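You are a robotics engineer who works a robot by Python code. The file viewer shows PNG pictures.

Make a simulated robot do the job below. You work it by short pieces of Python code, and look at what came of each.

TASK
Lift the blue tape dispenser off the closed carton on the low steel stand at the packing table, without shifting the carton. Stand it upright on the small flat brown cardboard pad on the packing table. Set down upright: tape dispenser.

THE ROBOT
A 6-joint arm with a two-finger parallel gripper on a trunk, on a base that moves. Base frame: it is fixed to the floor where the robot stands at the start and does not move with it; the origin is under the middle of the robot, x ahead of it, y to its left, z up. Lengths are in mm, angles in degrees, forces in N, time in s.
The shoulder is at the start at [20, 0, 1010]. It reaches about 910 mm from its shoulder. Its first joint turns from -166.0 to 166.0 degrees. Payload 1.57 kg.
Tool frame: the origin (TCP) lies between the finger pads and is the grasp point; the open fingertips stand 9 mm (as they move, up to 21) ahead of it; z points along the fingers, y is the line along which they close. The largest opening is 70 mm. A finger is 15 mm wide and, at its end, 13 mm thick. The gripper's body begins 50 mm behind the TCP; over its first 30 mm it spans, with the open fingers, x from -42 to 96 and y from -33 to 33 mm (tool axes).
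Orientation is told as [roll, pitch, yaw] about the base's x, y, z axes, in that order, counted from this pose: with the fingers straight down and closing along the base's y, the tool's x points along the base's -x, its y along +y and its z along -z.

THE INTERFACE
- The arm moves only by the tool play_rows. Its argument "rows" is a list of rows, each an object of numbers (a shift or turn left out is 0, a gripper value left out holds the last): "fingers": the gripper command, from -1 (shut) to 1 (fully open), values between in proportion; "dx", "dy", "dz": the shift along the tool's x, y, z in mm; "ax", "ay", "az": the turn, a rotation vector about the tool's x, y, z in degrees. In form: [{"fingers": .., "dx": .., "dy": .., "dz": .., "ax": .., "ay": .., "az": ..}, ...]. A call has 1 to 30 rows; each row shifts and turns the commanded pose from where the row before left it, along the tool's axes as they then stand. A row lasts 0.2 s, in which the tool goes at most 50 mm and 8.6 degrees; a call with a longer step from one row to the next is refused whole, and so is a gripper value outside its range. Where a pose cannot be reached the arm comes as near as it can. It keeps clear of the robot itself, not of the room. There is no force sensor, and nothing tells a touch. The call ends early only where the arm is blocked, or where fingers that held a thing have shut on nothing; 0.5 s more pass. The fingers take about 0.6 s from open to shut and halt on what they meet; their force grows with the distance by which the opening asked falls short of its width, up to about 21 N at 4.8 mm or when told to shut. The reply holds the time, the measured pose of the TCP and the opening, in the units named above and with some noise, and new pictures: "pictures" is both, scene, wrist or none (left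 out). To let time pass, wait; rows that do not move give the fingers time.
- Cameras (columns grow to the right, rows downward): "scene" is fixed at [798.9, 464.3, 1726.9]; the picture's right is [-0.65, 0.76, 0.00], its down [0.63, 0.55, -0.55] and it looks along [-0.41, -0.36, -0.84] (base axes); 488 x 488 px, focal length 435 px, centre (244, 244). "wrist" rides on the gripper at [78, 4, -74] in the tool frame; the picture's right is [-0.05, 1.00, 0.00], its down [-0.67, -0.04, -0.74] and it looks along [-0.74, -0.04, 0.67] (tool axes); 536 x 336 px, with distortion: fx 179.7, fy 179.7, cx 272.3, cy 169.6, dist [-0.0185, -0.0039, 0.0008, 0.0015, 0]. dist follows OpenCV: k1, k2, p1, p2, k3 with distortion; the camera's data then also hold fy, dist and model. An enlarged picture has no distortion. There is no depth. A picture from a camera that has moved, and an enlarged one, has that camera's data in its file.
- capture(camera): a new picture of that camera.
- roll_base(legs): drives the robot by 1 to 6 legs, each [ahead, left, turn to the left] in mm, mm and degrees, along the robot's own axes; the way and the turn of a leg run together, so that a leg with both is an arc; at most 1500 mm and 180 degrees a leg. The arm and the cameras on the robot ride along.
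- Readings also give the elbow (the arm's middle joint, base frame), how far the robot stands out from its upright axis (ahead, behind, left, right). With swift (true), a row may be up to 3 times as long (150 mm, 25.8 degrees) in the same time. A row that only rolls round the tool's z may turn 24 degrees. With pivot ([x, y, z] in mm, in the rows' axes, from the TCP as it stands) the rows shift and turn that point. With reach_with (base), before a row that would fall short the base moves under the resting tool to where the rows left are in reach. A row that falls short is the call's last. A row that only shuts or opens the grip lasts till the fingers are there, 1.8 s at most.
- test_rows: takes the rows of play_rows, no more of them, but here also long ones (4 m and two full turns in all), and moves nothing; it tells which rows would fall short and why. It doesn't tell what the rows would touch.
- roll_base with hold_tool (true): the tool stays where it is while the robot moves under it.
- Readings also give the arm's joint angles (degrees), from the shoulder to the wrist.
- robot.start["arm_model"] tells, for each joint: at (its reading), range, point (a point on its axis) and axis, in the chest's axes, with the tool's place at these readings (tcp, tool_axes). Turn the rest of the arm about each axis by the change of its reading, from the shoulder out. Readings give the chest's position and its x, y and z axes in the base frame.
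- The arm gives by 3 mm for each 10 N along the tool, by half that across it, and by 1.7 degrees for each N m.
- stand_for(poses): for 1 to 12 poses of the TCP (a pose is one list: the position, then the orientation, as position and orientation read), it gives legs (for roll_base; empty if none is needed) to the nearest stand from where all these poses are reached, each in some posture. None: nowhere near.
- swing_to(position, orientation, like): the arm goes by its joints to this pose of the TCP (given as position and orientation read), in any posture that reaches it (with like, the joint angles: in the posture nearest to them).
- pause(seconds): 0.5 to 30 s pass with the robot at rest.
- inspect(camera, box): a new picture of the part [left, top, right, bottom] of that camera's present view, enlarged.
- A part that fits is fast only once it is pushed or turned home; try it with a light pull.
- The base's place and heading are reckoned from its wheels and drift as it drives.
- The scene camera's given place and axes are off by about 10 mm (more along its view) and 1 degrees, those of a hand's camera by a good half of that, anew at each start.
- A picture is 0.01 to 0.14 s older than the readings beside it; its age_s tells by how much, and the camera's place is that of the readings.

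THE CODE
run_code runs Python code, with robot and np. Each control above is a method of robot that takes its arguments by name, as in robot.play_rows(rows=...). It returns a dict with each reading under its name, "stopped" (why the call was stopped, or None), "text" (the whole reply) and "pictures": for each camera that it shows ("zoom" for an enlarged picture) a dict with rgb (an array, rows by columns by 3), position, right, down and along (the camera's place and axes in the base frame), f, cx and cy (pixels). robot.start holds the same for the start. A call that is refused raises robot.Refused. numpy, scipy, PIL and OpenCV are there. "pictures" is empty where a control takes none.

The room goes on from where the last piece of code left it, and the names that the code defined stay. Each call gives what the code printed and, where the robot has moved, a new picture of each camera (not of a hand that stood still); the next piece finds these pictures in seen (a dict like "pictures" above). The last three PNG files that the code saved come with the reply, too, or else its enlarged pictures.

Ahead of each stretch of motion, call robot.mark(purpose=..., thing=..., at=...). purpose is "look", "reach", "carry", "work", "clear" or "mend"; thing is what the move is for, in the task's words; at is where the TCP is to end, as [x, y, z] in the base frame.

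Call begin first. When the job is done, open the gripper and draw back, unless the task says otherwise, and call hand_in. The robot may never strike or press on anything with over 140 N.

Request:
begin()

```text
The code runs in /workdir/runs/start0.
time_s: 0.0
position: [376.9, -143.5, 1054.8]
orientation: [0.1, 0.0, -0.1]
gripper_width: 69.6
joint angles: [21.9, 1.1, 0.0, 115.1, 0.0, 63.8, -21.9]
elbow: [63.2, -15.8, 1371.7]
robot x, y, heading: [1.6, 0.0, -0.1]
stands out: [429.0, 325.0, 305.0, 285.0]
chest position: [1.7, -0.7, 1009.0]
chest axes: [[1.0, 0.0, -0.0008], [0.0, 1.0, -0.0003], [0.0008, 0.0003, 1.0]]
at 0 s; pictures: scene, wrist
```

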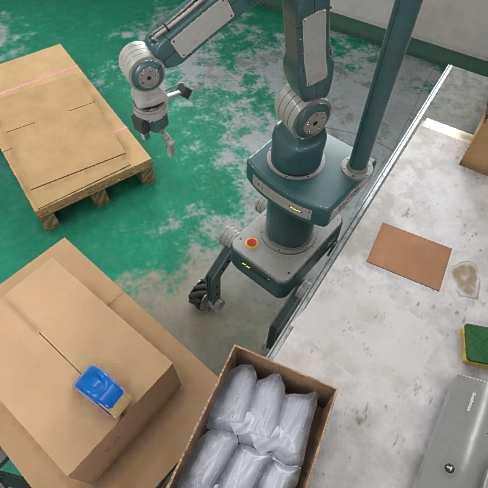

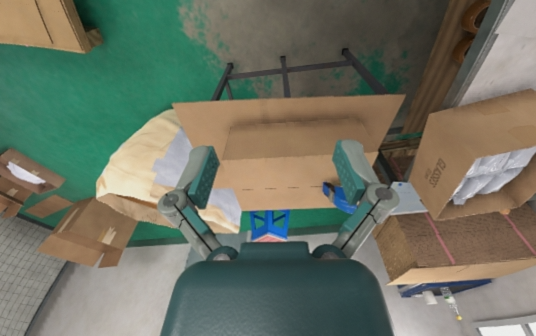

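```python
import json
from PIL import Image
print({k:v for k,v in robot.start.items() if k not in('pictures',)})
for k,p in robot.start['pictures'].items():
    print(k,{a:b for a,b in p.items() if a!='rgb'})
z1=robot.inspect(camera='scene',box=[60,350,145,435])
z2=robot.inspect(camera='scene',box=[350,200,488,338])
z3=robot.inspect(camera='wrist',box=[300,160,390,230])
for i,z in enumerate([z1,z2,z3]):
    p=z['pictures']['zoom']; print({a:b for a,b in p.items() if a!='rgb'},p['rgb'].shape)
    Image.fromarray(p['rgb']).save(f'z{i}.png')
```

```text
{'stopped': None, 'text': 'time_s: 0.0\nposition: [376.9, -143.5, 1054.8]\norientation: [0.1, 0.0, -0.1]\ngripper_width: 69.6\njoint angles: [21.9, 1.1, 0.0, 115.1, 0.0, 63.8, -21.9]\nelbow: [63.2, -15.8, 1371.7]\nrobot x, y, heading: [1.6, 0.0, -0.1]\nstands out: [429.0, 325.0, 305.0, 285.0]\nchest position: [1.7, -0.7, 1009.0]\nchest axes: [[1.0, 0.0, -0.0008], [0.0, 1.0, -0.0003], [0.0008, 0.0003, 1.0]]', 'time_s': 0.0, 'position': [376.9, -143.5, 1054.8], 'orientation': [0.1, 0.0, -0.1], 'gripper_width': 69.6, 'joint angles': [21.9, 1.1, 0.0, 115.1, 0.0, 63.8, -21.9], 'elbow': [63.2, -15.8, 1371.7], 'robot x, y, heading': [1.6, 0.0, -0.1], 'stands out': [429.0, 325.0, 305.0, 285.0], 'chest position': [1.7, -0.7, 1009.0], 'chest axes': [[1.0, 0.0, -0.0008], [0.0, 1.0, -0.0003], [0.0008, 0.0003, 1.0]], 'arm_model': {'at': [21.94, 1.06, 0.0, 115.1, -0.01, 63.85, -21.94], 'range': [[-164.0, 164.0], [-84.0, 118.0], [0.0, 0.0], [2.0, 147.0], [-164.0, 164.0], [-115.0, 115.0], [-172.0, 172.0]], 'point': [[19.3, -0.3, -166.4], [19.2, -0.3, 1.1], [21.0, -1.1, 109.8], [60.4, -17.1, 362.6], [171.2, -61.8, 346.3], [373.9, -143.4, 239.2], [374.0, -143.4, 169.2]], 'axis': [[0.0008, 0.0003, -1.0], [0.3737, 0.9275, 0.0006], [0.0, 0.0, 0.0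], [0.3737, 0.9275, 0.0006], [0.8329, -0.3353, -0.4402], [0.3736, 0.9276, 0.0004], [0.0007, 0.0001, -1.0]], 'slides': [False, False, False, False, False, False, False], 'tcp': [374.1, -143.4, 48.1], 'tool_axes': [[-1.0, 0.0, -0.0007], [0.0, 1.0, 0.0001], [0.0007, 0.0001, -1.0]]}}
scene {'position': array([ 798.9,  464.3, 1726.9]), 'right': array([-0.652 ,  0.7582,  0.    ]), 'down': array([ 0.6347,  0.5458, -0.547 ]), 'along': array([-0.4147, -0.3567, -0.8371]), 'f': 434.8, 'cx': 244.0, 'cy': 244.0, 'age_s': 0.038}
wrist {'position': array([ 298.5, -138.8, 1128.8]), 'right': array([ 5.350e-02,  9.986e-01, -6.000e-04]), 'down': array([ 0.6669, -0.0353,  0.7443]), 'along': array([ 0.7432, -0.0403, -0.6679]), 'f': 179.7, 'cx': 272.3, 'cy': 169.6, 'fy': 179.7, 'dist': array([-0.0185, -0.0039,  0.0008,  0.0015,  0.    ]), 'model': 'radial', 'age_s': 0.046}
{'position': array([ 798.9,  464.3, 1726.9]), 'right': array([-0.652 ,  0.7582,  0.    ]), 'down': array([ 0.6347,  0.5458, -0.547 ]), 'along': array([-0.4147, -0.3567, -0.8371]), 'f': 2496.4, 'cx': 1056.4, 'cy': -608.6, 'age_s': 0.038} (488, 488, 3)
{'position': array([ 798.9,  464.3, 1726.9]), 'right': array([-0.652 ,  0.7582,  0.    ]), 'down': array([ 0.6347,  0.5458, -0.547 ]), 'along': array([-0.4147, -0.3567, -0.8371]), 'f': 1537.7, 'cx': -374.8, 'cy': 155.6, 'age_s': 0.038} (488, 488, 3)
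{'position': array([ 298.5, -138.8, 1128.8]), 'right': array([ 5.350e-02,  9.986e-01, -6.000e-04]), 'down': array([ 0.6669, -0.0353,  0.7443]), 'along': array([ 0.7432, -0.0403, -0.6679]), 'f': 844.9, 'cx': -76.0, 'cy': 45.6, 'age_s': 0.046} (332, 536, 3)
at 0 s; pictures: z0.png, z1.png, z2.png
```

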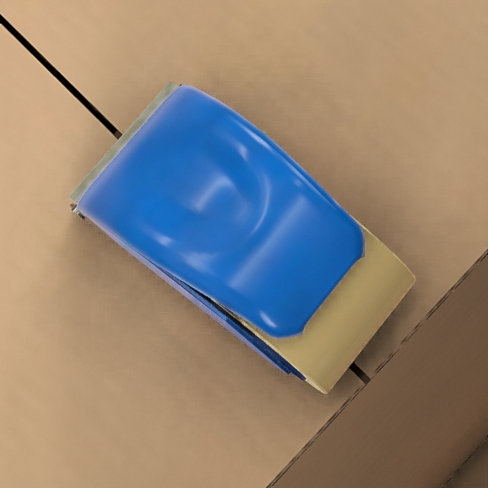

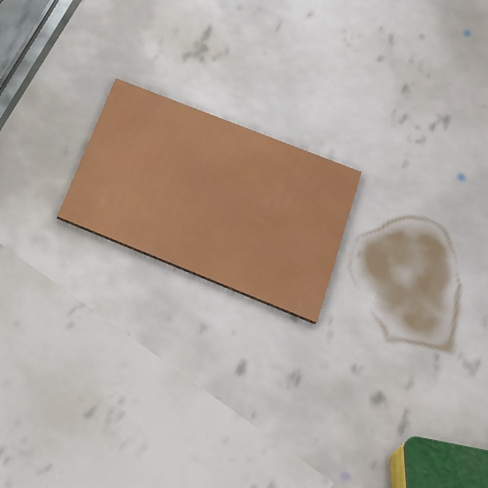

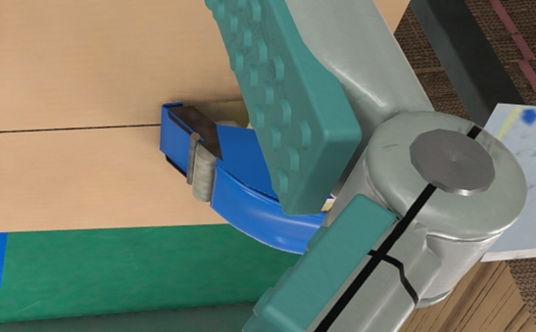

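```python
import cv2
from scipy.spatial.transform import Rotation as Rot
S0=robot.start['pictures']['scene']; W0=robot.start['pictures']['wrist']
def ray(p,u,v):
    if p.get('dist') is not None and np.any(p.get('dist')):
        K=np.array([[p['f'],0,p['cx']],[0,p.get('fy',p['f']),p['cy']],[0,0,1]])
        x,y=cv2.undistortPoints(np.array([[[u,v]]],float),K,np.array(p['dist']))[0,0]
    else:
        x,y=(u-p['cx'])/p['f'],(v-p['cy'])/p['f']
    d=x*np.array(p['right'])+y*np.array(p['down'])+np.array(p['along'])
    return np.array(p['position'],float),d/np.linalg.norm(d)
def onz(p,u,v,z):
    o,d=ray(p,u,v); return o+d*(z-o[2])/d[2]
def tri(*obs):
    A=np.zeros((3,3));b=np.zeros(3);rs=[ray(*o) for o in obs]
    for o,d in rs:
        M=np.eye(3)-np.outer(d,d);A+=M;b+=M@o
    X=np.linalg.solve(A,b)
    return X.round(1),[round(float(np.linalg.norm(np.cross(X-o,d))),1) for o,d in rs]
def proj(p,X):
    d=np.array(X,float)-p['position']; z=d@p['along']; x=d@p['right']/z; y=d@p['down']/z
    if p.get('dist') is not None and np.any(p.get('dist')):
        k1,k2,p1,p2,k3=p['dist']; r=x*x+y*y; f=1+k1*r+k2*r*r+k3*r**3
        x,y=x*f+2*p1*x*y+p2*(r+2*x*x), y*f+p1*(r+2*y*y)+2*p2*x*y
    return np.array([p['cx']+p['f']*x,p['cy']+p['f']*y])
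def zoom(cam,box,name=None):
    p=robot.inspect(camera=cam,box=box)['pictures']['zoom']
    if name: Image.fromarray(p['rgb']).save(name)
    return p
Z1=z1['pictures']['zoom'];Z2=z2['pictures']['zoom'];Z3=z3['pictures']['zoom']
Image.fromarray(S0['rgb']).resize((1220,1220),Image.LANCZOS).save('s.png')
Image.fromarray(W0['rgb']).resize((1608,1008),Image.LANCZOS).save('w.png')
A=zoom('wrist',[200,100,400,225],'a.png')
```

```text
at 0 s; pictures: s.png, w.png, a.png
```

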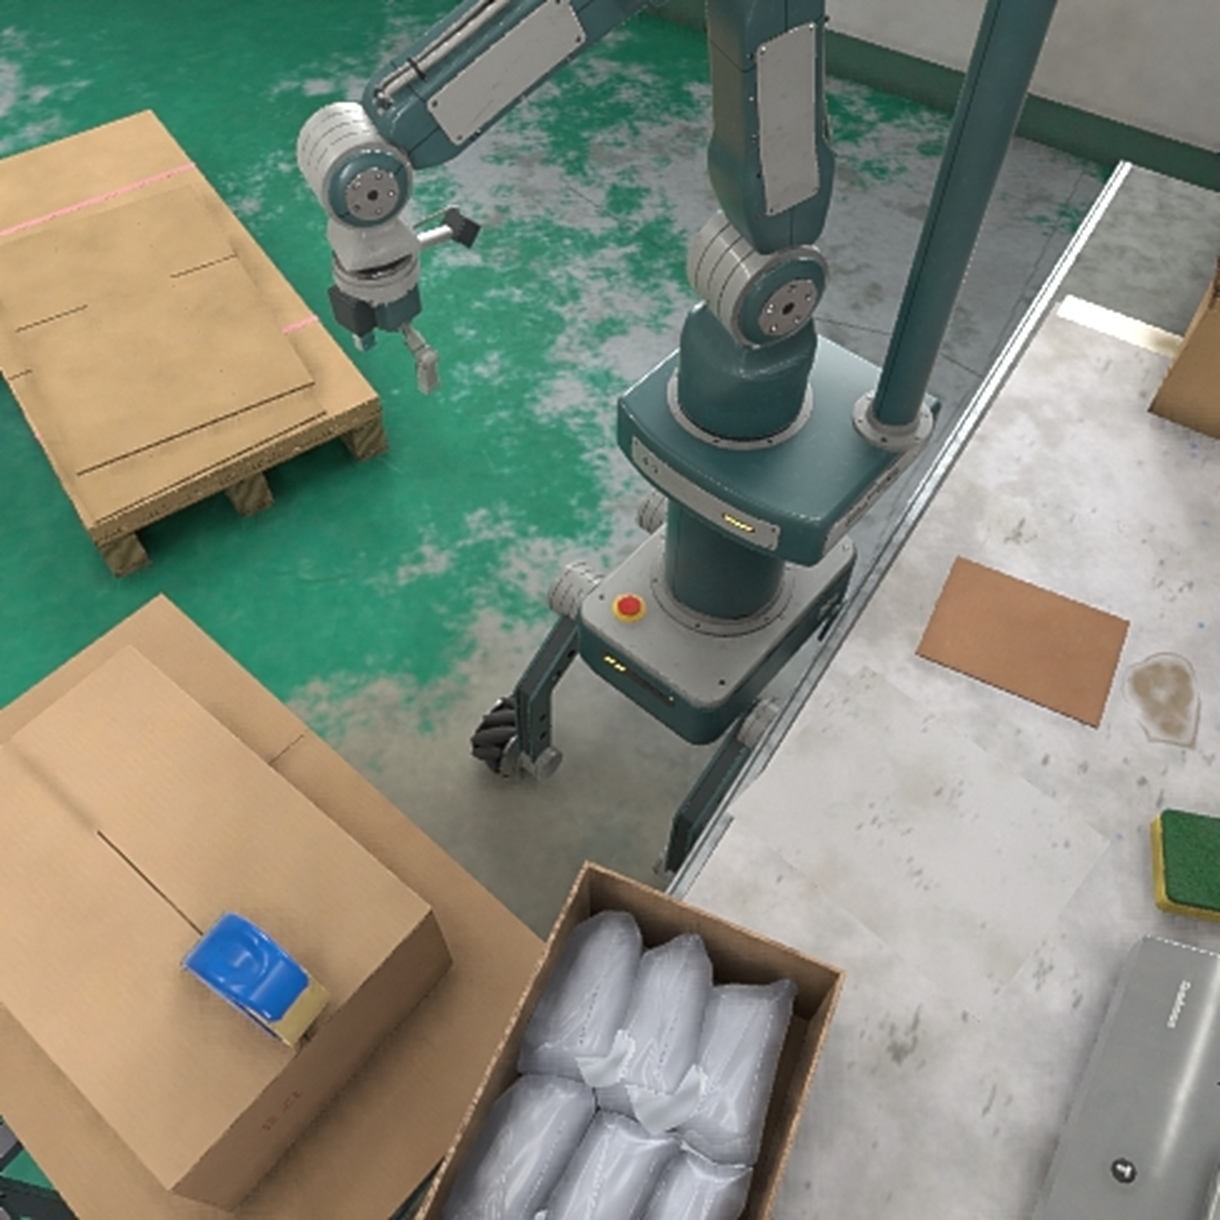

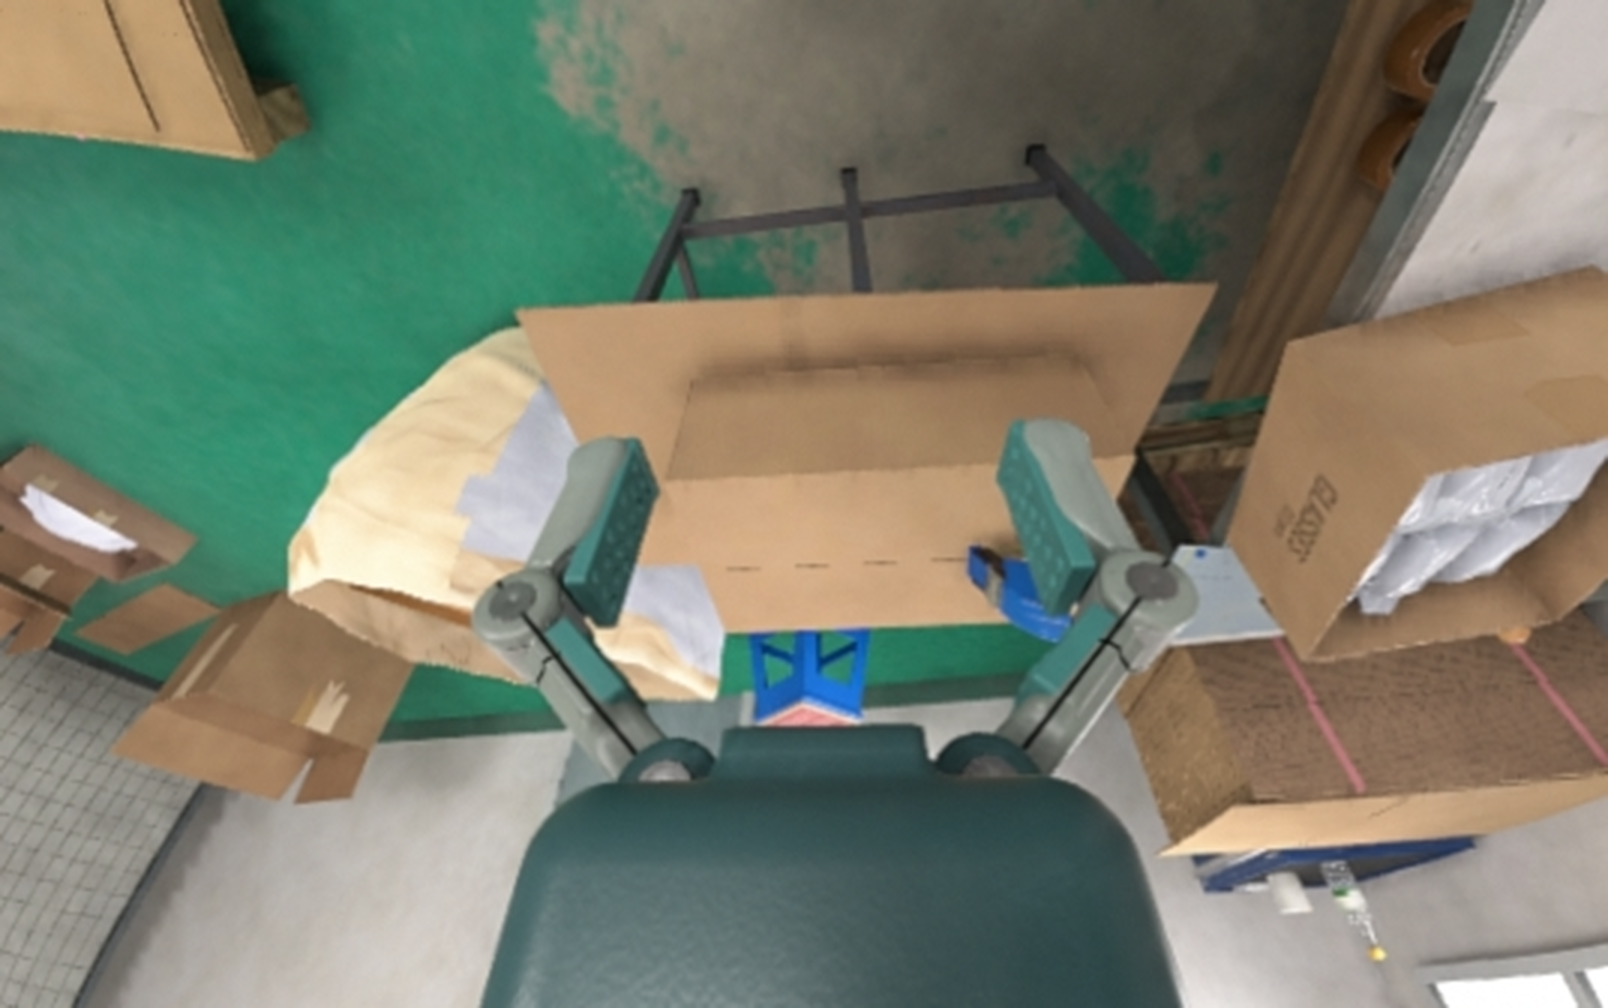

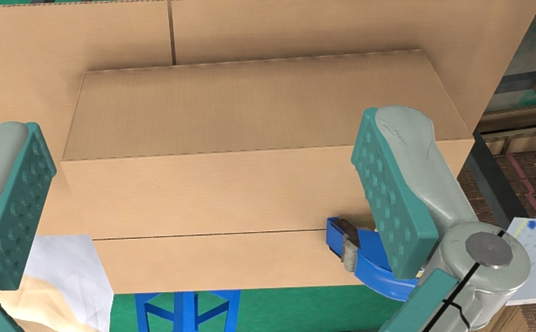

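```python
s=lambda u,v:(S0,u/2.5,v/2.5)
w=lambda u,v:(W0,u/3,v/3)
print('carton top near -y',tri(s(131,646),(A,61,161)))
print('carton top near +y',tri(s(432,908),(A,474,139)))
print('carton bottom near +y',tri(s(452,962),(A,423,49)))
print('sheet corner',tri(s(162,594),w(517,311)))
print('open box top corner1',tri(s(586,862),w(1306,660)))
print('open box top corner1',tri(s(586,862),w(1290,343)))
print('disp blade low',tri((Z1,181,85),(Z3,195,133)))
print('disp blade far',tri((Z1,71,205),(Z3,187,183)))
print('disp hood near',tri((Z1,184,86),(Z3,217,160)))
print('disp hood far',tri((Z1,77,207),(Z3,211,206)))
for z in (700,750,800,850):
    print(z,[onz(Z2,u,v,z).round(0) for u,v in [(116,79),(361,172),(316,322),(57,216)]])
B=zoom('wrist',[400,0,536,170],'b.png')
C=zoom('scene',[200,280,360,440],'c.png')
D=zoom('wrist',[315,175,365,215],'d.png')
```

```text
carton top near -y (array([ 676.8, -312.3,  742.6]), [1.9, 1.9])
carton top near +y (array([663.4, 140.8, 752.1]), [4.8, 4.8])
carton bottom near +y (array([664.3, 140.5, 577.4]), [7.1, 7.1])
sheet corner (array([ 579.8, -494.4,  556.1]), [1.9, 1.9])
open box top corner1 (array([631.8, 227.3, 956.6]), [53.0, 53.0])
open box top corner1 (array([541.6, 216.7, 754.8]), [2.5, 2.5])
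disp blade low (array([787.3,  19.7, 783.8]), [4.6, 4.6])
disp blade far (array([843.3,  24.7, 787.5]), [2.8, 2.8])
disp hood near (array([787.4,  30.5, 805.9]), [3.7, 3.7])
disp hood far (array([841.2,  37. , 808.8]), [2.9, 2.9])
700 [array([-31., 284., 700.]), array([-78., 479., 700.]), array([ 67., 514., 700.]), array([114., 318., 700.])]
750 [array([  9., 293., 750.]), array([-35., 478., 750.]), array([103., 511., 750.]), array([147., 325., 750.])]
800 [array([ 50., 302., 800.]), array([  7., 477., 800.]), array([138., 509., 800.]), array([180., 332., 800.])]
850 [array([ 90., 311., 850.]), array([ 50., 477., 850.]), array([174., 506., 850.]), array([214., 339., 850.])]
at 0 s; pictures: b.png, c.png, d.png
```

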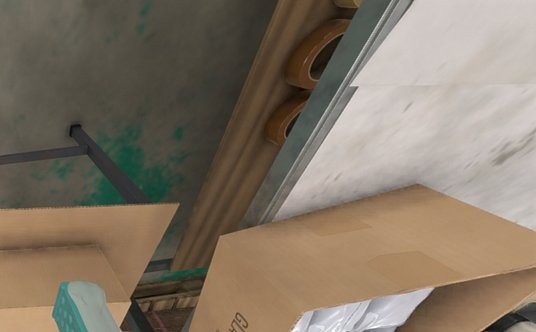

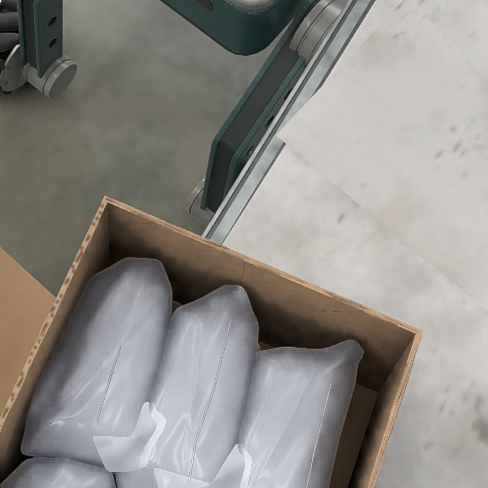

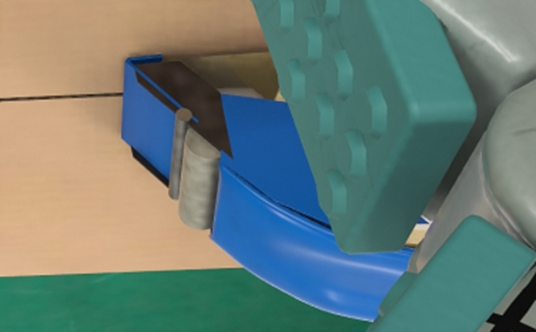

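```python
print('open box top corner',tri((C,105,197),(B,304,311)))
print('table edge step',tri((C,283,143),(B,358,87)))
print('open box bottom', onz(B,219,236,800), onz(B,418,184,800))
E=zoom('wrist',[470,0,536,100],'e.png')
F=zoom('scene',[270,290,400,420],'f.png')
G=zoom('scene',[330,20,488,178],'g.png')
```

```text
open box top corner (array([569.7, 250.5, 877.7]), [7.0, 7.0])
table edge step (array([395.8, 287.8, 715.6]), [9.3, 9.3])
open box bottom [509.80042466 172.50891965 800.        ] [458.10627481 345.37935192 800.        ]
at 0 s; pictures: e.png, f.png, g.png
```

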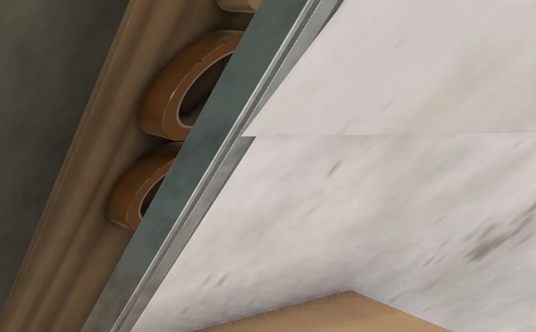

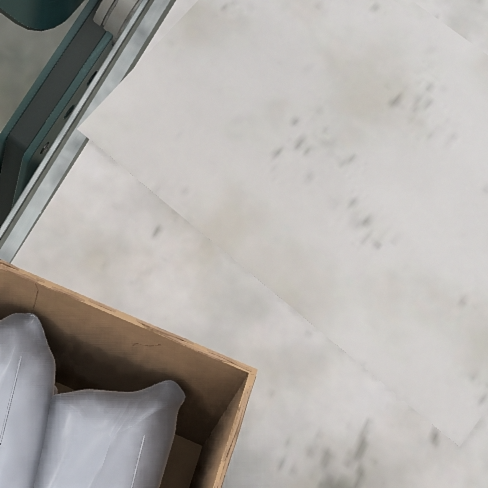

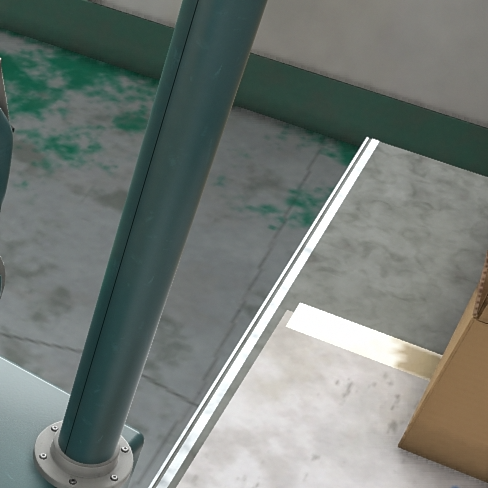

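```python
print('paper corner',tri((F,77,129),(E,240,135)))
print('spot',tri((F,157,231),(E,331,168)))
print('spot2',tri((F,361,452),(E,505,230)))
for z in (700,720,740):
  print(z,'edge',[onz(*s(u,v),z).round(0) for u,v in [(665,890),(830,655),(950,455),(1122,163)]])
print('legs',[onz(*w(u,v),0).round(0) for u,v in [(690,190),(849,170),(1035,147)]])
print('sheet',[onz(*w(u,v),565).round(0) for u,v in [(517,311),(1216,284)]])
print('wheel',onz(*s(495,740),70),onz(*s(668,865),70))
print('pole',onz(*s(895,420),850))
print('chest corners',[onz(*s(u,v),840).round(0) for u,v in [(620,398),(828,528),(938,400)]])
for z in (750,800,850):
  print(z,[onz(Z1,u,v,z).round(0) for u,v in [(184,86),(77,207),(416,279),(327,394),(365,240),(290,338)]])
print(robot.stand_for(poses=[[815,90,810,0,0,80],[815,90,950,0,0,80]]))
print(robot.stand_for(poses=[[815,90,810,0,0,-100],[815,90,950,0,0,-100]]))
print(robot.stand_for(poses=[[815,90,810,0,0,80],[815,90,950,0,0,80],[40,400,790,0,0,100],[40,400,950,0,0,100]]))
```

```text
paper corner (array([393.9, 279. , 713.6]), [8.8, 8.8])
spot (array([416.3, 359.8, 714. ]), [8.5, 8.5])
spot2 (array([456.4, 527.6, 721.8]), [1.6, 1.6])
700 edge [array([500., 278., 700.]), array([177., 249., 700.]), array([-160.,  197.,  700.]), array([-850.,   89.,  700.])]
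720 edge [array([506., 281., 720.]), array([189., 253., 720.]), array([-142.,  202.,  720.]), array([-818.,   96.,  720.])]
740 edge [array([512., 285., 740.]), array([202., 257., 740.]), array([-123.,  208.,  740.]), array([-786.,  103.,  740.])]
legs [array([ 635., -400.,    0.]), array([619., -98.,   0.]), array([598., 238.,   0.])]
sheet [array([ 576., -491.,  565.]), array([586., 276., 565.])]
wheel [ 303.55846368 -217.97861285   70.        ] [283.00562388 141.29477501  70.        ]
pole [-24.90083356 164.73019538 850.        ]
chest corners [array([138., -90., 840.]), array([138., 190., 840.]), array([-91., 181., 840.])]
750 [array([789.,   0., 750.]), array([846.,   7., 750.]), array([778., 126., 750.]), array([827., 132., 750.]), array([781., 100., 750.]), array([823., 107., 750.])]
800 [array([789.,  24., 800.]), array([843.,  30., 800.]), array([779., 143., 800.]), array([826., 149., 800.]), array([782., 119., 800.]), array([822., 125., 800.])]
850 [array([790.,  48., 850.]), array([841.,  54., 850.]), array([780., 161., 850.]), array([824., 166., 850.]), array([783., 138., 850.]), array([821., 143., 850.])]
{'stopped': None, 'text': 'legs: [[225.0, 0.0, 0.0]]', 'legs': [[225.0, 0.0, 0.0]], 'pictures': {}}
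{'stopped': None, 'text': 'legs: [[225.0, 0.0, 0.0]]', 'legs': [[225.0, 0.0, 0.0]], 'pictures': {}}
{'stopped': None, 'text': 'legs: [[225.0, 0.0, 0.0], [0.0, 0.0, 30.0]]', 'legs': [[225.0, 0.0, 0.0], [0.0, 0.0, 30.0]], 'pictures': {}}
at 0 s; pictures: scene, wrist
```

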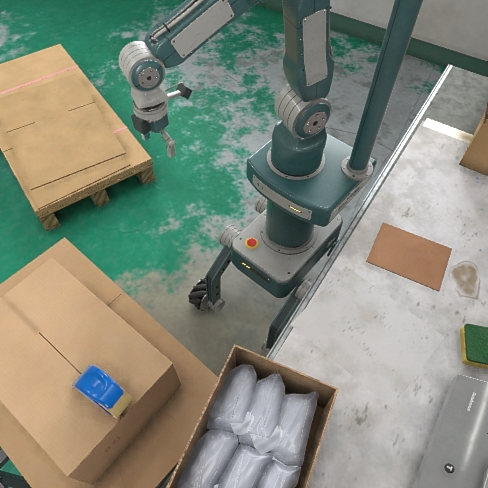

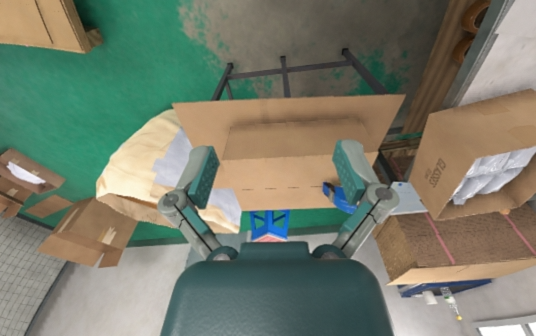

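```python
H=zoom('scene',[170,220,310,360],'h.png')
I=zoom('scene',[235,110,395,270],'i.png')
J=zoom('wrist',[205,35,405,125],'j.png')
for yaw in (7,97,-83,13,103,-77):
    print(yaw,robot.stand_for(poses=[[35,400,790,0,0,yaw],[35,400,900,0,0,yaw]])['text'])
```

```text
7 legs: []
97 legs: []
-83 legs: []
13 legs: []
103 legs: []
-77 legs: []
at 0 s; pictures: scene, wrist, h.png, i.png, j.png
```

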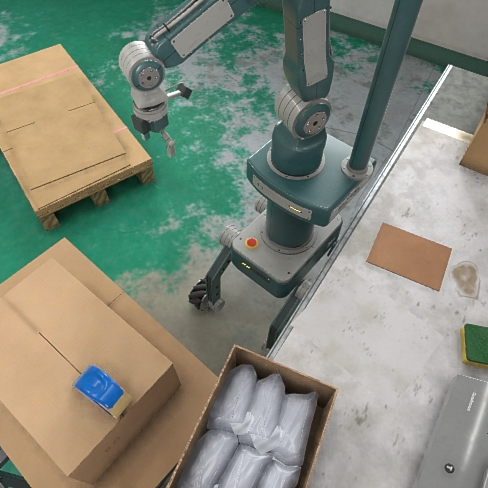

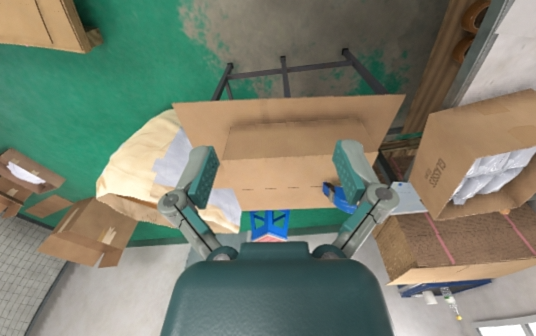

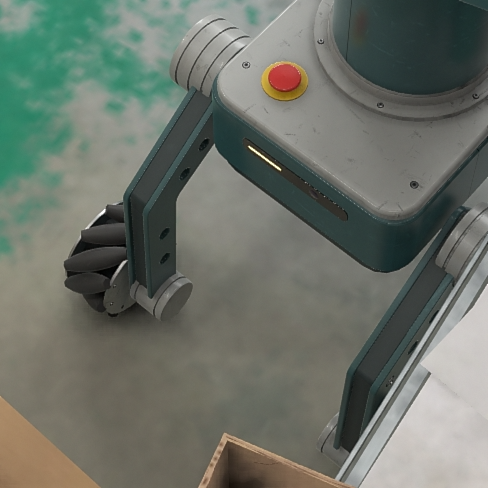

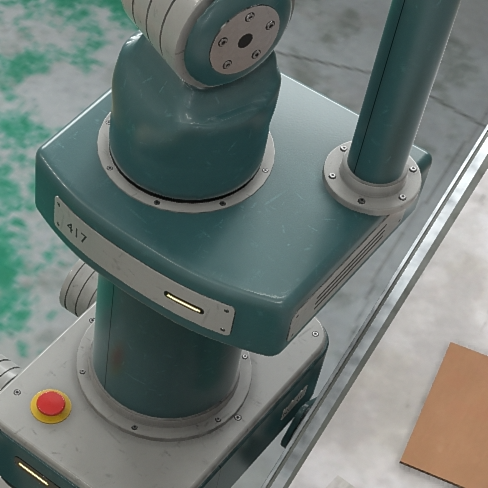

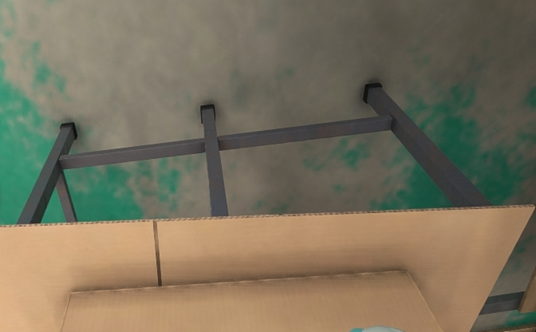

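```python
for z in (780,800,820,840):
    print(z,'ring',onz(I,187,140,z).round(0),'pole',onz(I,371,172,z).round(0),'corners',onz(I,37,150,z).round(0),onz(I,287,300,z).round(0))
for z in (60,75,90):
    print(z,'wheel',[onz(H,u,v,z).round(0) for u,v in [(65,280),(110,315),(176,299),(325,430)]])
print('pallet',onz(*s(385,450),0).round(0),onz(*s(120,577),0).round(0))
print('stand legs',[onz(J,u,v,0).round(0) for u,v in [(68,124),(208,105),(373,84)]])
for z in (100,150,200,250): print('shelf edge',z,onz(B,272,0,z).round(0),onz(B,170,262,z).round(0))
def inrobot(P,yaw,b):
    c,s_=np.cos(np.radians(b[2])),np.sin(np.radians(b[2]))
    d=np.array(P[:2])-b[:2]
    return [c*d[0]+s_*d[1],-s_*d[0]+c*d[1],P[2],0,0,yaw-b[2]]
for b in ([135,-90,18],[145,-90,20],[140,-70,20],[150,-90,22]):
    b=np.array(b,float)
    ps=[inrobot(P,y,b) for P,y in [((815,100,790),97),((815,100,1000),97),((35,400,770),103),((15,400,770),103),((15,400,1000),103)]]
    print(b,[robot.stand_for(poses=[[float(x) for x in p]])['legs'] for p in ps])
```

```text
780 ring [-12. -26. 780.] pole [-93. 134. 780.] corners [  95. -129.  780.] [ 89. 162. 780.]
800 ring [  5. -16. 800.] pole [-75. 141. 800.] corners [ 110. -117.  800.] [104. 168. 800.]
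820 ring [ 23.  -5. 820.] pole [-56. 148. 820.] corners [ 124. -104.  820.] [119. 175. 820.]
840 ring [ 40.   5. 840.] pole [-37. 155. 840.] corners [139. -92. 840.] [134. 181. 840.]
60 wheel [array([ 341., -238.,   60.]), array([ 339., -165.,   60.]), array([ 272., -119.,   60.]), array([282., 120.,  60.])]
75 wheel [array([ 345., -232.,   75.]), array([ 343., -159.,   75.]), array([ 276., -114.,   75.]), array([286., 124.,  75.])]
90 wheel [array([ 349., -225.,   90.]), array([ 347., -153.,   90.]), array([ 281., -109.,   90.]), array([291., 127.,  90.])]
pallet [ -53. -891.    0.] [  504. -1041.     0.]
stand legs [array([ 635., -399.,    0.]), array([615., -97.,   0.]), array([595., 239.,   0.])]
shelf edge 100 [346. 594. 100.] [1070.  707.  100.]
shelf edge 150 [344. 559. 150.] [1033.  666.  150.]
shelf edge 200 [341. 523. 200.] [995. 625. 200.]
shelf edge 250 [339. 487. 250.] [958. 584. 250.]
[135. -90.  18.] [[[150.0, 0.0, 0.0]], [[150.0, 0.0, 0.0]], [], [], []]
[145. -90.  20.] [[[150.0, 0.0, 0.0]], [[150.0, 0.0, 0.0]], [], [], []]
[140. -70.  20.] [[[150.0, 0.0, 0.0]], [[150.0, 0.0, 0.0]], [], [], []]
[150. -90.  22.] [[[150.0, 0.0, 0.0]], [[150.0, 0.0, 0.0]], [], [], []]
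at 0 s; pictures: scene, wrist
```

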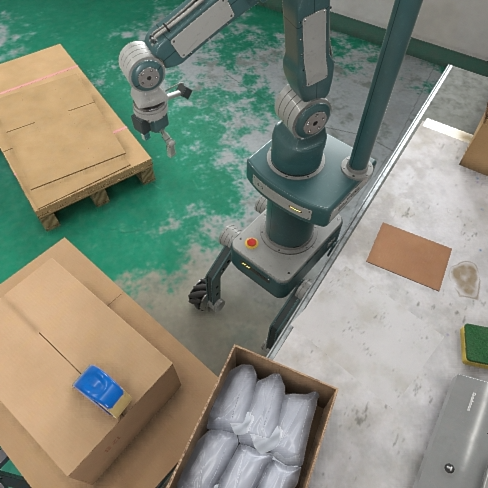

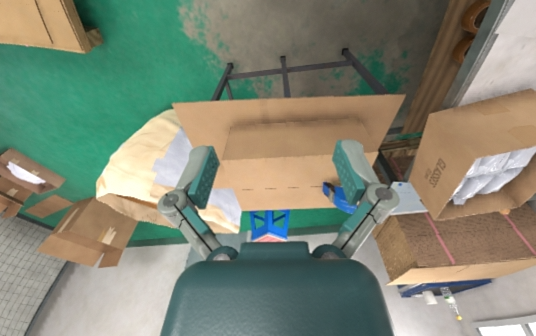

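```python
R0=np.diag([-1.,1,-1])
def Rof(o): return Rot.from_euler('xyz',o,degrees=True).as_matrix()@R0
def rows_between(poses,fingers=None):
    rows=[]
    for (p,R),(q,Q) in zip(poses[:-1],poses[1:]):
        d=R.T@(np.array(q)-p); a=Rot.from_matrix(R.T@Q).as_rotvec(degrees=True)
        r=dict(zip(['dx','dy','dz','ax','ay','az'],[float(x) for x in np.r_[d,a]]))
        if fingers is not None: r['fingers']=fingers
        rows.append(r)
    return rows
P0=(np.array(robot.start['position']),Rof(robot.start['orientation']))
for z in (790,1000):
  for x in (620,640,660,680,700,720,740):
    t=robot.test_rows(rows=rows_between([P0,(np.array([x,-30,z]),Rof([0,0,78]))]))
    print(z,x,t['text'][:200],robot.stand_for(poses=[[x,-30,z,0,0,78]])['legs'])
for ang in (85,90,95,100):
    P=np.array([20+500*np.cos(np.radians(ang)),500*np.sin(np.radians(ang)),780])
    t=robot.test_rows(rows=rows_between([P0,(np.array([400,300,1000]),Rof([0,0,80])),(P+[0,0,200],Rof([0,0,83])),(P,Rof([0,0,83]))]))
    print(ang,t['text'][:300])
```

```text
790 620 every row is in reach [[75.0, 0.0, 0.0]]
790 640 every row is in reach [[75.0, 0.0, 0.0]]
790 660 every row is in reach [[75.0, 0.0, 0.0]]
790 680 every row is in reach [[75.0, 0.0, 0.0]]
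790 700 every row is in reach [[150.0, 0.0, 0.0]]
790 720 every row is in reach [[150.0, 0.0, 0.0]]
790 740 every row is in reach [[150.0, 0.0, 0.0]]
1000 620 every row is in reach [[75.0, 0.0, 0.0]]
1000 640 every row is in reach [[75.0, 0.0, 0.0]]
1000 660 every row is in reach [[150.0, 0.0, 0.0]]
1000 680 every row is in reach [[150.0, 0.0, 0.0]]
1000 700 every row is in reach [[150.0, 0.0, 0.0]]
1000 720 every row is in reach [[150.0, 0.0, 0.0]]
1000 740 would fall short: row 1 (row 1: the arm is stretched; short by 20.0 mm and 4.0 degrees; no clear posture reaches the last pose from here; it does with the base 100.0 mm ahead and 0.0 to the left; it d [[225.0, 0.0, 0.0]]
85 every row is in reach
90 every row is in reach
95 would fall short: row 2, 3 (row 2: the arm would meet the robot's body; short by 44.0 mm and 0.0 degrees; no clear posture reaches the last pose from here; it does with the base -71.0 mm ahead and 71.0 to the left; it does with the tool turned by [-15.0, 2.0, 0.0] degrees about the base axes; with r
100 would fall short: row 2, 3 (row 2: the arm would meet the robot's body; short by 89.0 mm and 0.0 degrees; no clear posture reaches the last pose from here; it does with the base -71.0 mm ahead and 71.0 to the left; it does with the tool turned by [2.0, 15.0, 0.0] degrees about the base axes; with re
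at 0 s; pictures: scene, wrist
```

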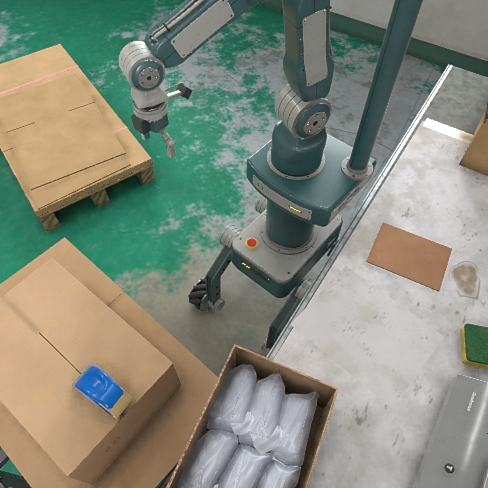

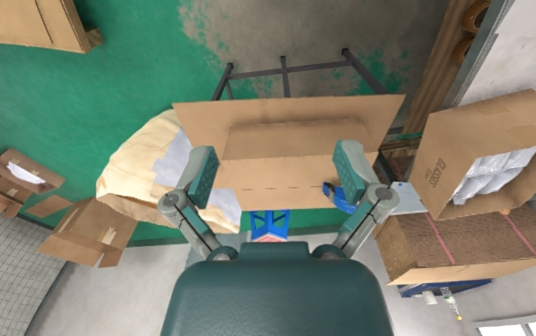

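```python
robot.mark(purpose='reach',thing='blue tape dispenser',at=[543,-76,1055])
r=robot.roll_base(legs=[[128,-92,20]])
print(r['text'],r['stopped'])
S1=r['pictures']['scene'];print({a:b for a,b in S1.items() if a!='rgb'})
W1=robot.capture(camera='wrist')['pictures']['wrist']
c=proj(W1,[812,85,800]);print(c)
D1=zoom('wrist',[int(c[0]-45),int(c[1]-28),int(c[0]+45),int(c[1]+28)],'d1.png')
c=proj(S1,[812,85,800]);print(c)
D2=zoom('scene',[int(c[0]-42),int(c[1]-42),int(c[0]+42),int(c[1]+42)],'d2.png')
```

```text
time_s: 2.0
position: [537.9, -76.8, 1054.4]
orientation: [-0.1, 0.0, 19.5]
gripper_width: 69.6
joint angles: [22.0, 1.1, 0.0, 115.1, 0.0, 63.8, -22.0]
elbow: [202.3, -63.0, 1370.5]
robot x, y, heading: [137.2, -66.9, 19.3]
stands out: [429.0, 359.0, 332.0, 316.0]
chest position: [136.1, -66.6, 1009.0]
chest axes: [[0.9427, 0.3336, -0.0008], [-0.3336, 0.9427, -0.0003], [0.0007, 0.0005, 1.0]] None
{'position': array([ 798.9,  464.3, 1726.9]), 'right': array([-0.652 ,  0.7582,  0.    ]), 'down': array([ 0.6347,  0.5458, -0.547 ]), 'along': array([-0.4147, -0.3567, -0.8371]), 'f': 434.8, 'cx': 244.0, 'cy': 244.0, 'age_s': 0.045}
[299.89318527 174.93042219]
[101.84963193 391.99739131]
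at 2 s; pictures: scene, wrist, d1.png, d2.png
```

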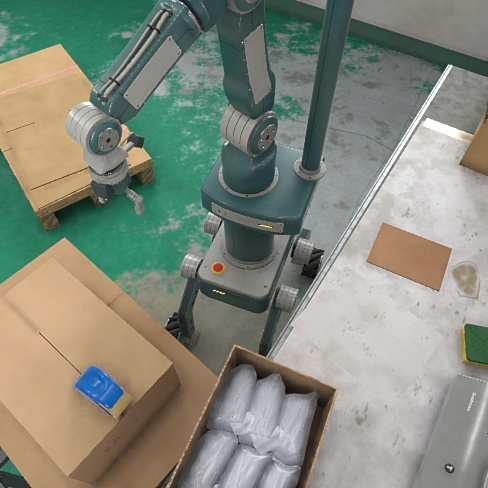

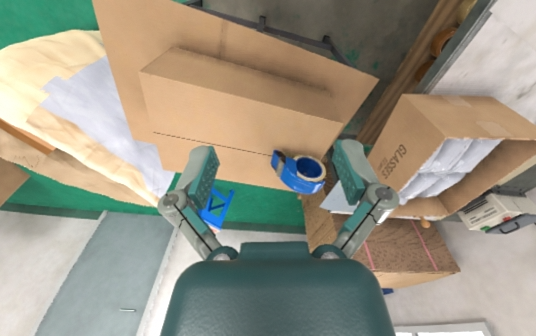

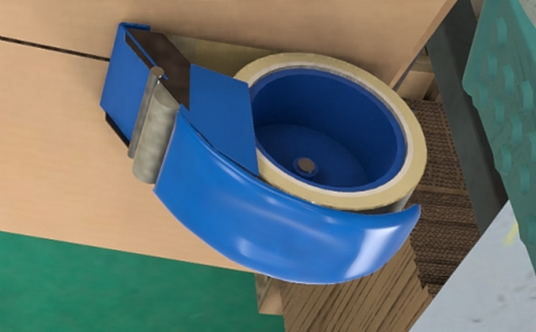

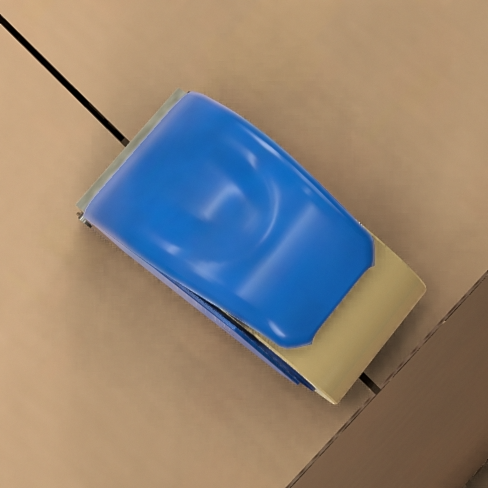

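```python
def show(p,name,k=2,rot=False,pts=None):
    im=cv2.resize(np.ascontiguousarray(p['rgb']),None,fx=k,fy=k,interpolation=cv2.INTER_CUBIC)
    if pts is not None:
        for X in pts:
            u=proj(p,X)*k; cv2.circle(im,(int(round(u[0])),int(round(u[1]))),3,(255,0,0),-1)
    if rot: im=im[::-1,::-1]
    Image.fromarray(im).save(name)
D3=zoom('wrist',[265,143,335,198])
show(D3,'d3.png',2.5); show(Z1,'z1b.png',2)
# rectified side view on the near side plane
def rect(p,o,ex,ey,xr,yr,k,name):
    xs=np.arange(xr[0],xr[1],1/k); ys=np.arange(yr[1],yr[0],-1/k)
    X=np.array(o)+xs[None,:,None]*np.array(ex)+ys[:,None,None]*np.array(ey)
    d=X-p['position']; z=d@p['along']
    u=(p['cx']+p['f']*(d@p['right'])/z-.5).astype(np.float32); v=(p['cy']+p['f']*(d@p['down'])/z-.5).astype(np.float32)
    im=cv2.remap(np.ascontiguousarray(p['rgb']),u,v,cv2.INTER_CUBIC)
    for x in range(int(np.ceil(xr[0]/20))*20,xr[1],20):
        c=int((x-xr[0])*k); cv2.line(im,(c,0),(c,im.shape[0]),(255,255,255),1); cv2.putText(im,str(x),(c+2,12),0,.4,(0,0,0))
    for y in range(int(np.ceil(yr[0]/20))*20,yr[1],20):
        c=int((yr[1]-y)*k); cv2.line(im,(0,c),(im.shape[1],c),(255,255,255),1); cv2.putText(im,str(y),(2,c-2),0,.4,(0,0,0))
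    Image.fromarray(im).save(name)
a=np.radians(97); L=np.array([np.cos(a),np.sin(a),0])
rect(D1,[788,25,0],L,[0,0,1],(-40,160),(720,890),5,'side.png')
```

```text
at 2 s; pictures: d3.png, z1b.png, side.png
```

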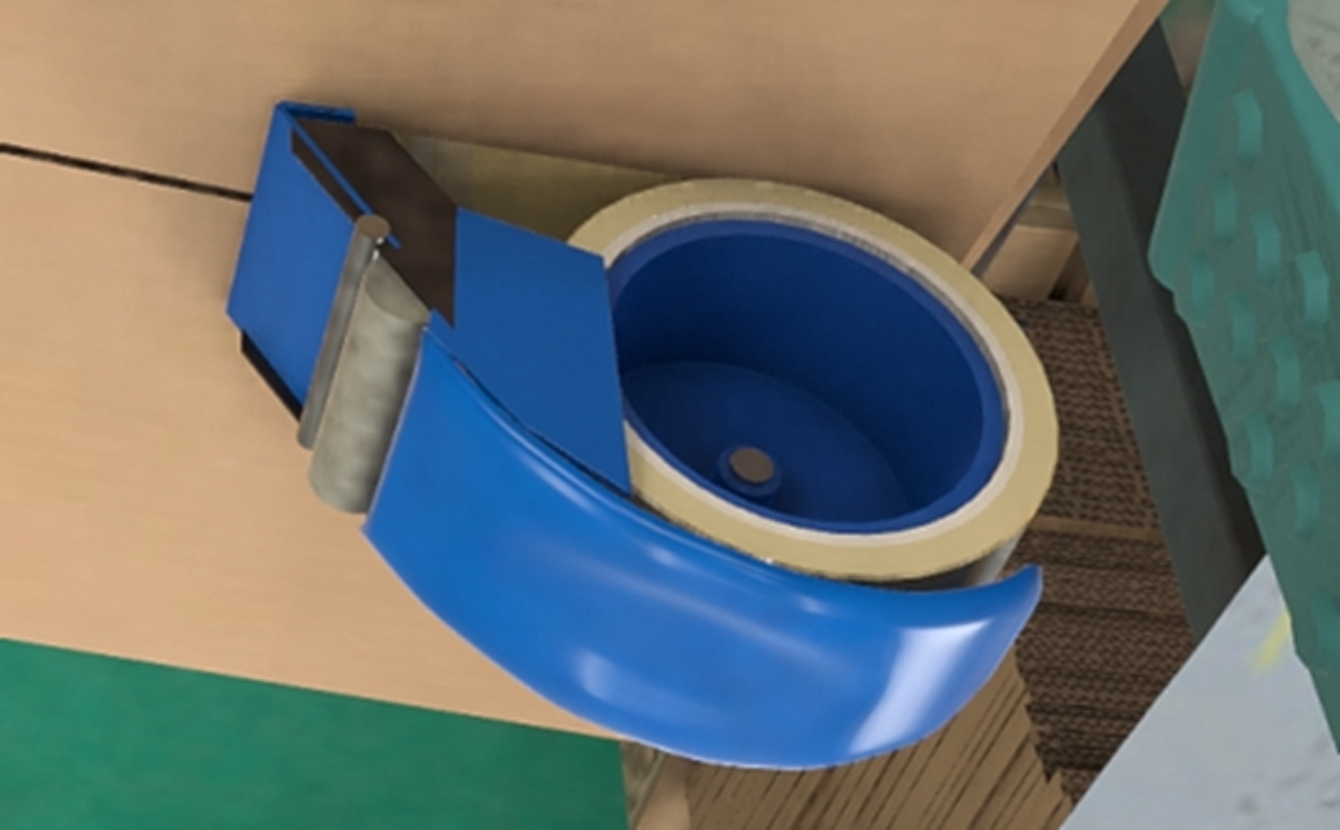

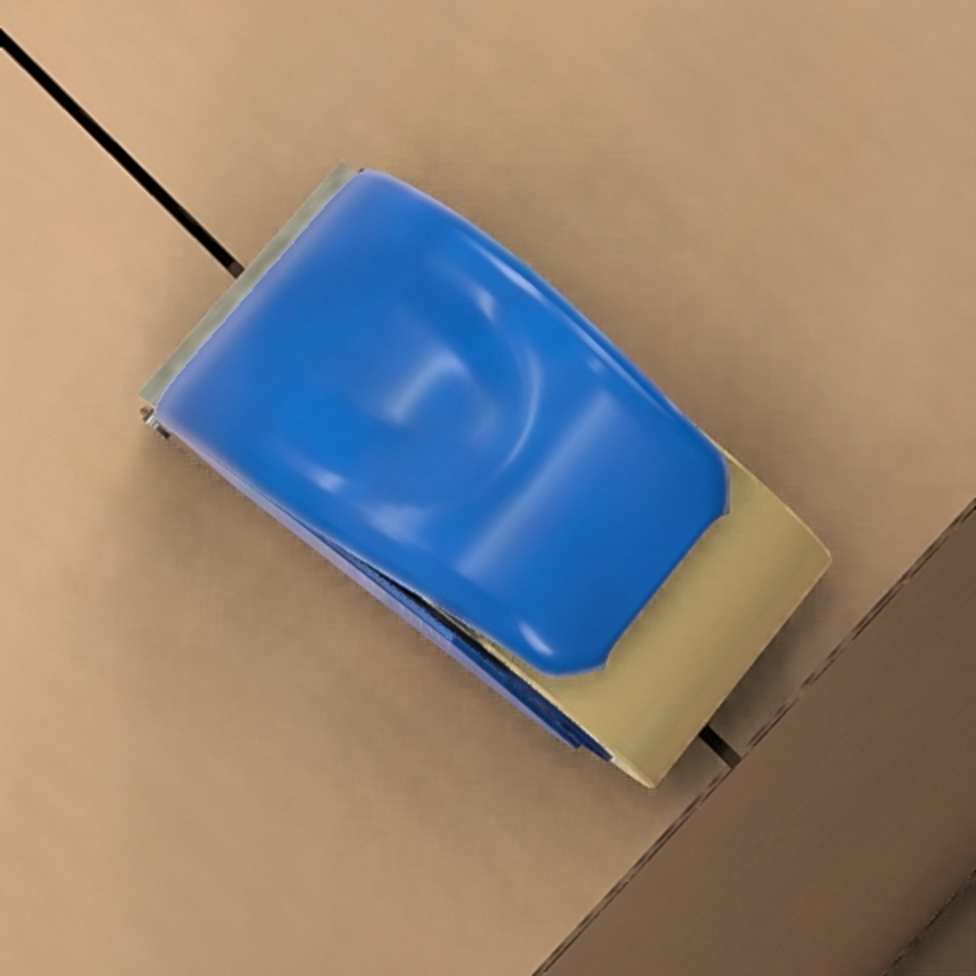

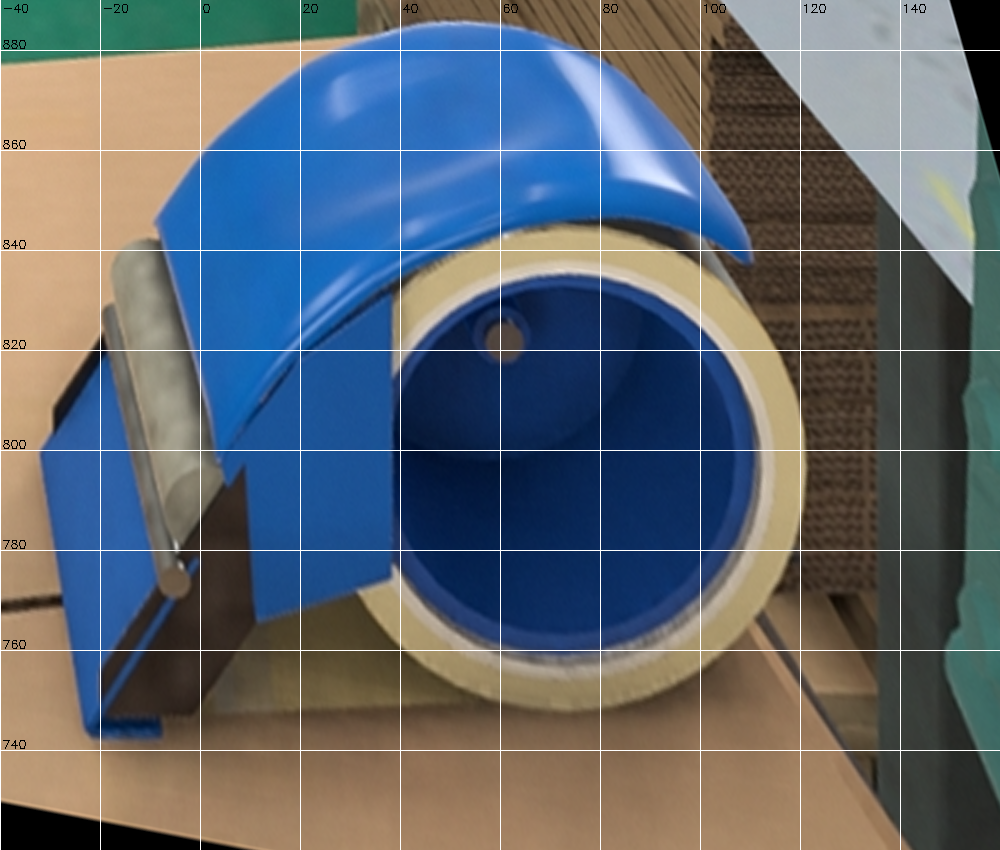

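```python
from scipy.interpolate import PchipInterpolator
def profile(n,ramp=2):
    v=np.ones(n)
    for i in range(min(ramp,n//2)):
        v[i]=v[-1-i]=(i+1)/(ramp+1)
    return np.r_[0,np.cumsum(v)]/v.sum()
def bez(ctrl,t):
    c=[np.array(x,float) for x in ctrl]
    while len(c)>1: c=[(1-t)*a_+t*b_ for a_,b_ in zip(c[:-1],c[1:])]
    return c[0]
def plan(ctrl,Ra,Rb,step=45,turn=8.3,ramp=2):
    ts=np.linspace(0,1,400); Q=np.array([bez(ctrl,t) for t in ts])
    sl=np.r_[0,np.cumsum(np.linalg.norm(np.diff(Q,axis=0),axis=1))]
    rv=Rot.from_matrix(Ra.T@Rb).as_rotvec(degrees=True)
    for n in range(1,31):
        u=profile(n,ramp); m=np.diff(u).max()
        if m*sl[-1]<=step and m*np.linalg.norm(rv)<=turn: break
    return [(np.array([np.interp(x*sl[-1],sl,Q[:,k]) for k in range(3)]),Ra@Rot.from_rotvec(rv*x,degrees=True).as_matrix()) for x in u]
d3=lambda u,v:(D3,u/2.5,v/2.5); z1b=lambda u,v:(Z1,u/2,v/2)
print('hood front near',tri(d3(426,328),(D,221,153),z1b(364,170)),tri(d3(426,328),z1b(364,170)))
print('hood front far',tri(d3(362,530),(D,210,236),z1b(153,412)),tri(d3(362,530),z1b(153,412)))
print('foot',onz(*d3(277,104),745),onz(*d3(227,314),745))
cur=(np.array(r['position']),Rof(r['orientation']))
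pre=np.array([811,65,905.])
ps=plan([cur[0],[740,28,1010],pre],cur[1],Rof([0,0,97]))
rows=rows_between(ps,1)
print(len(rows),robot.test_rows(rows=rows)['text'])
robot.mark(purpose='reach',thing='blue tape dispenser',at=pre.tolist())
r=robot.play_rows(rows=rows,pictures='both');print(r['text'],r['stopped'])
cmd=ps[-1]
W2=r['pictures']['wrist']
K1=zoom('wrist',[172,60,372,185]);show(K1,'k1.png',2.5)
```

```text
hood front near (array([786.6,  28.7, 802.6]), [2.9, 4.8, 4.9]) (array([787.8,  26. , 800.4]), [2.9, 2.9])
hood front far (array([840.6,  35.1, 805.4]), [3.5, 4.2, 3.4]) (array([841.7,  32.5, 802.1]), [2.1, 2.1])
foot [789.42589012   1.91609929 745.        ] [847.18090477   8.7179089  745.        ]
12 every row is in reach
time_s: 5.5
position: [812.1, 65.6, 907.9]
orientation: [0.3, 0.0, 97.1]
gripper_width: 69.6
joint angles: [8.8, 55.0, 0.0, 54.9, 0.2, 70.4, -86.5]
elbow: [467.2, -1.6, 1186.4]
joints allow a turn about the tool's z of: [250.0, -80.0]
robot x, y, heading: [137.2, -66.7, 19.3]
stands out: [734.0, 359.0, 332.0, 316.0]
chest position: [136.8, -65.8, 1007.4]
chest axes: [[0.9427, 0.3336, -0.0019], [-0.3336, 0.9427, -0.0003], [0.0016, 0.0009, 1.0]] None
at 5 s; pictures: scene, wrist, k1.png
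```

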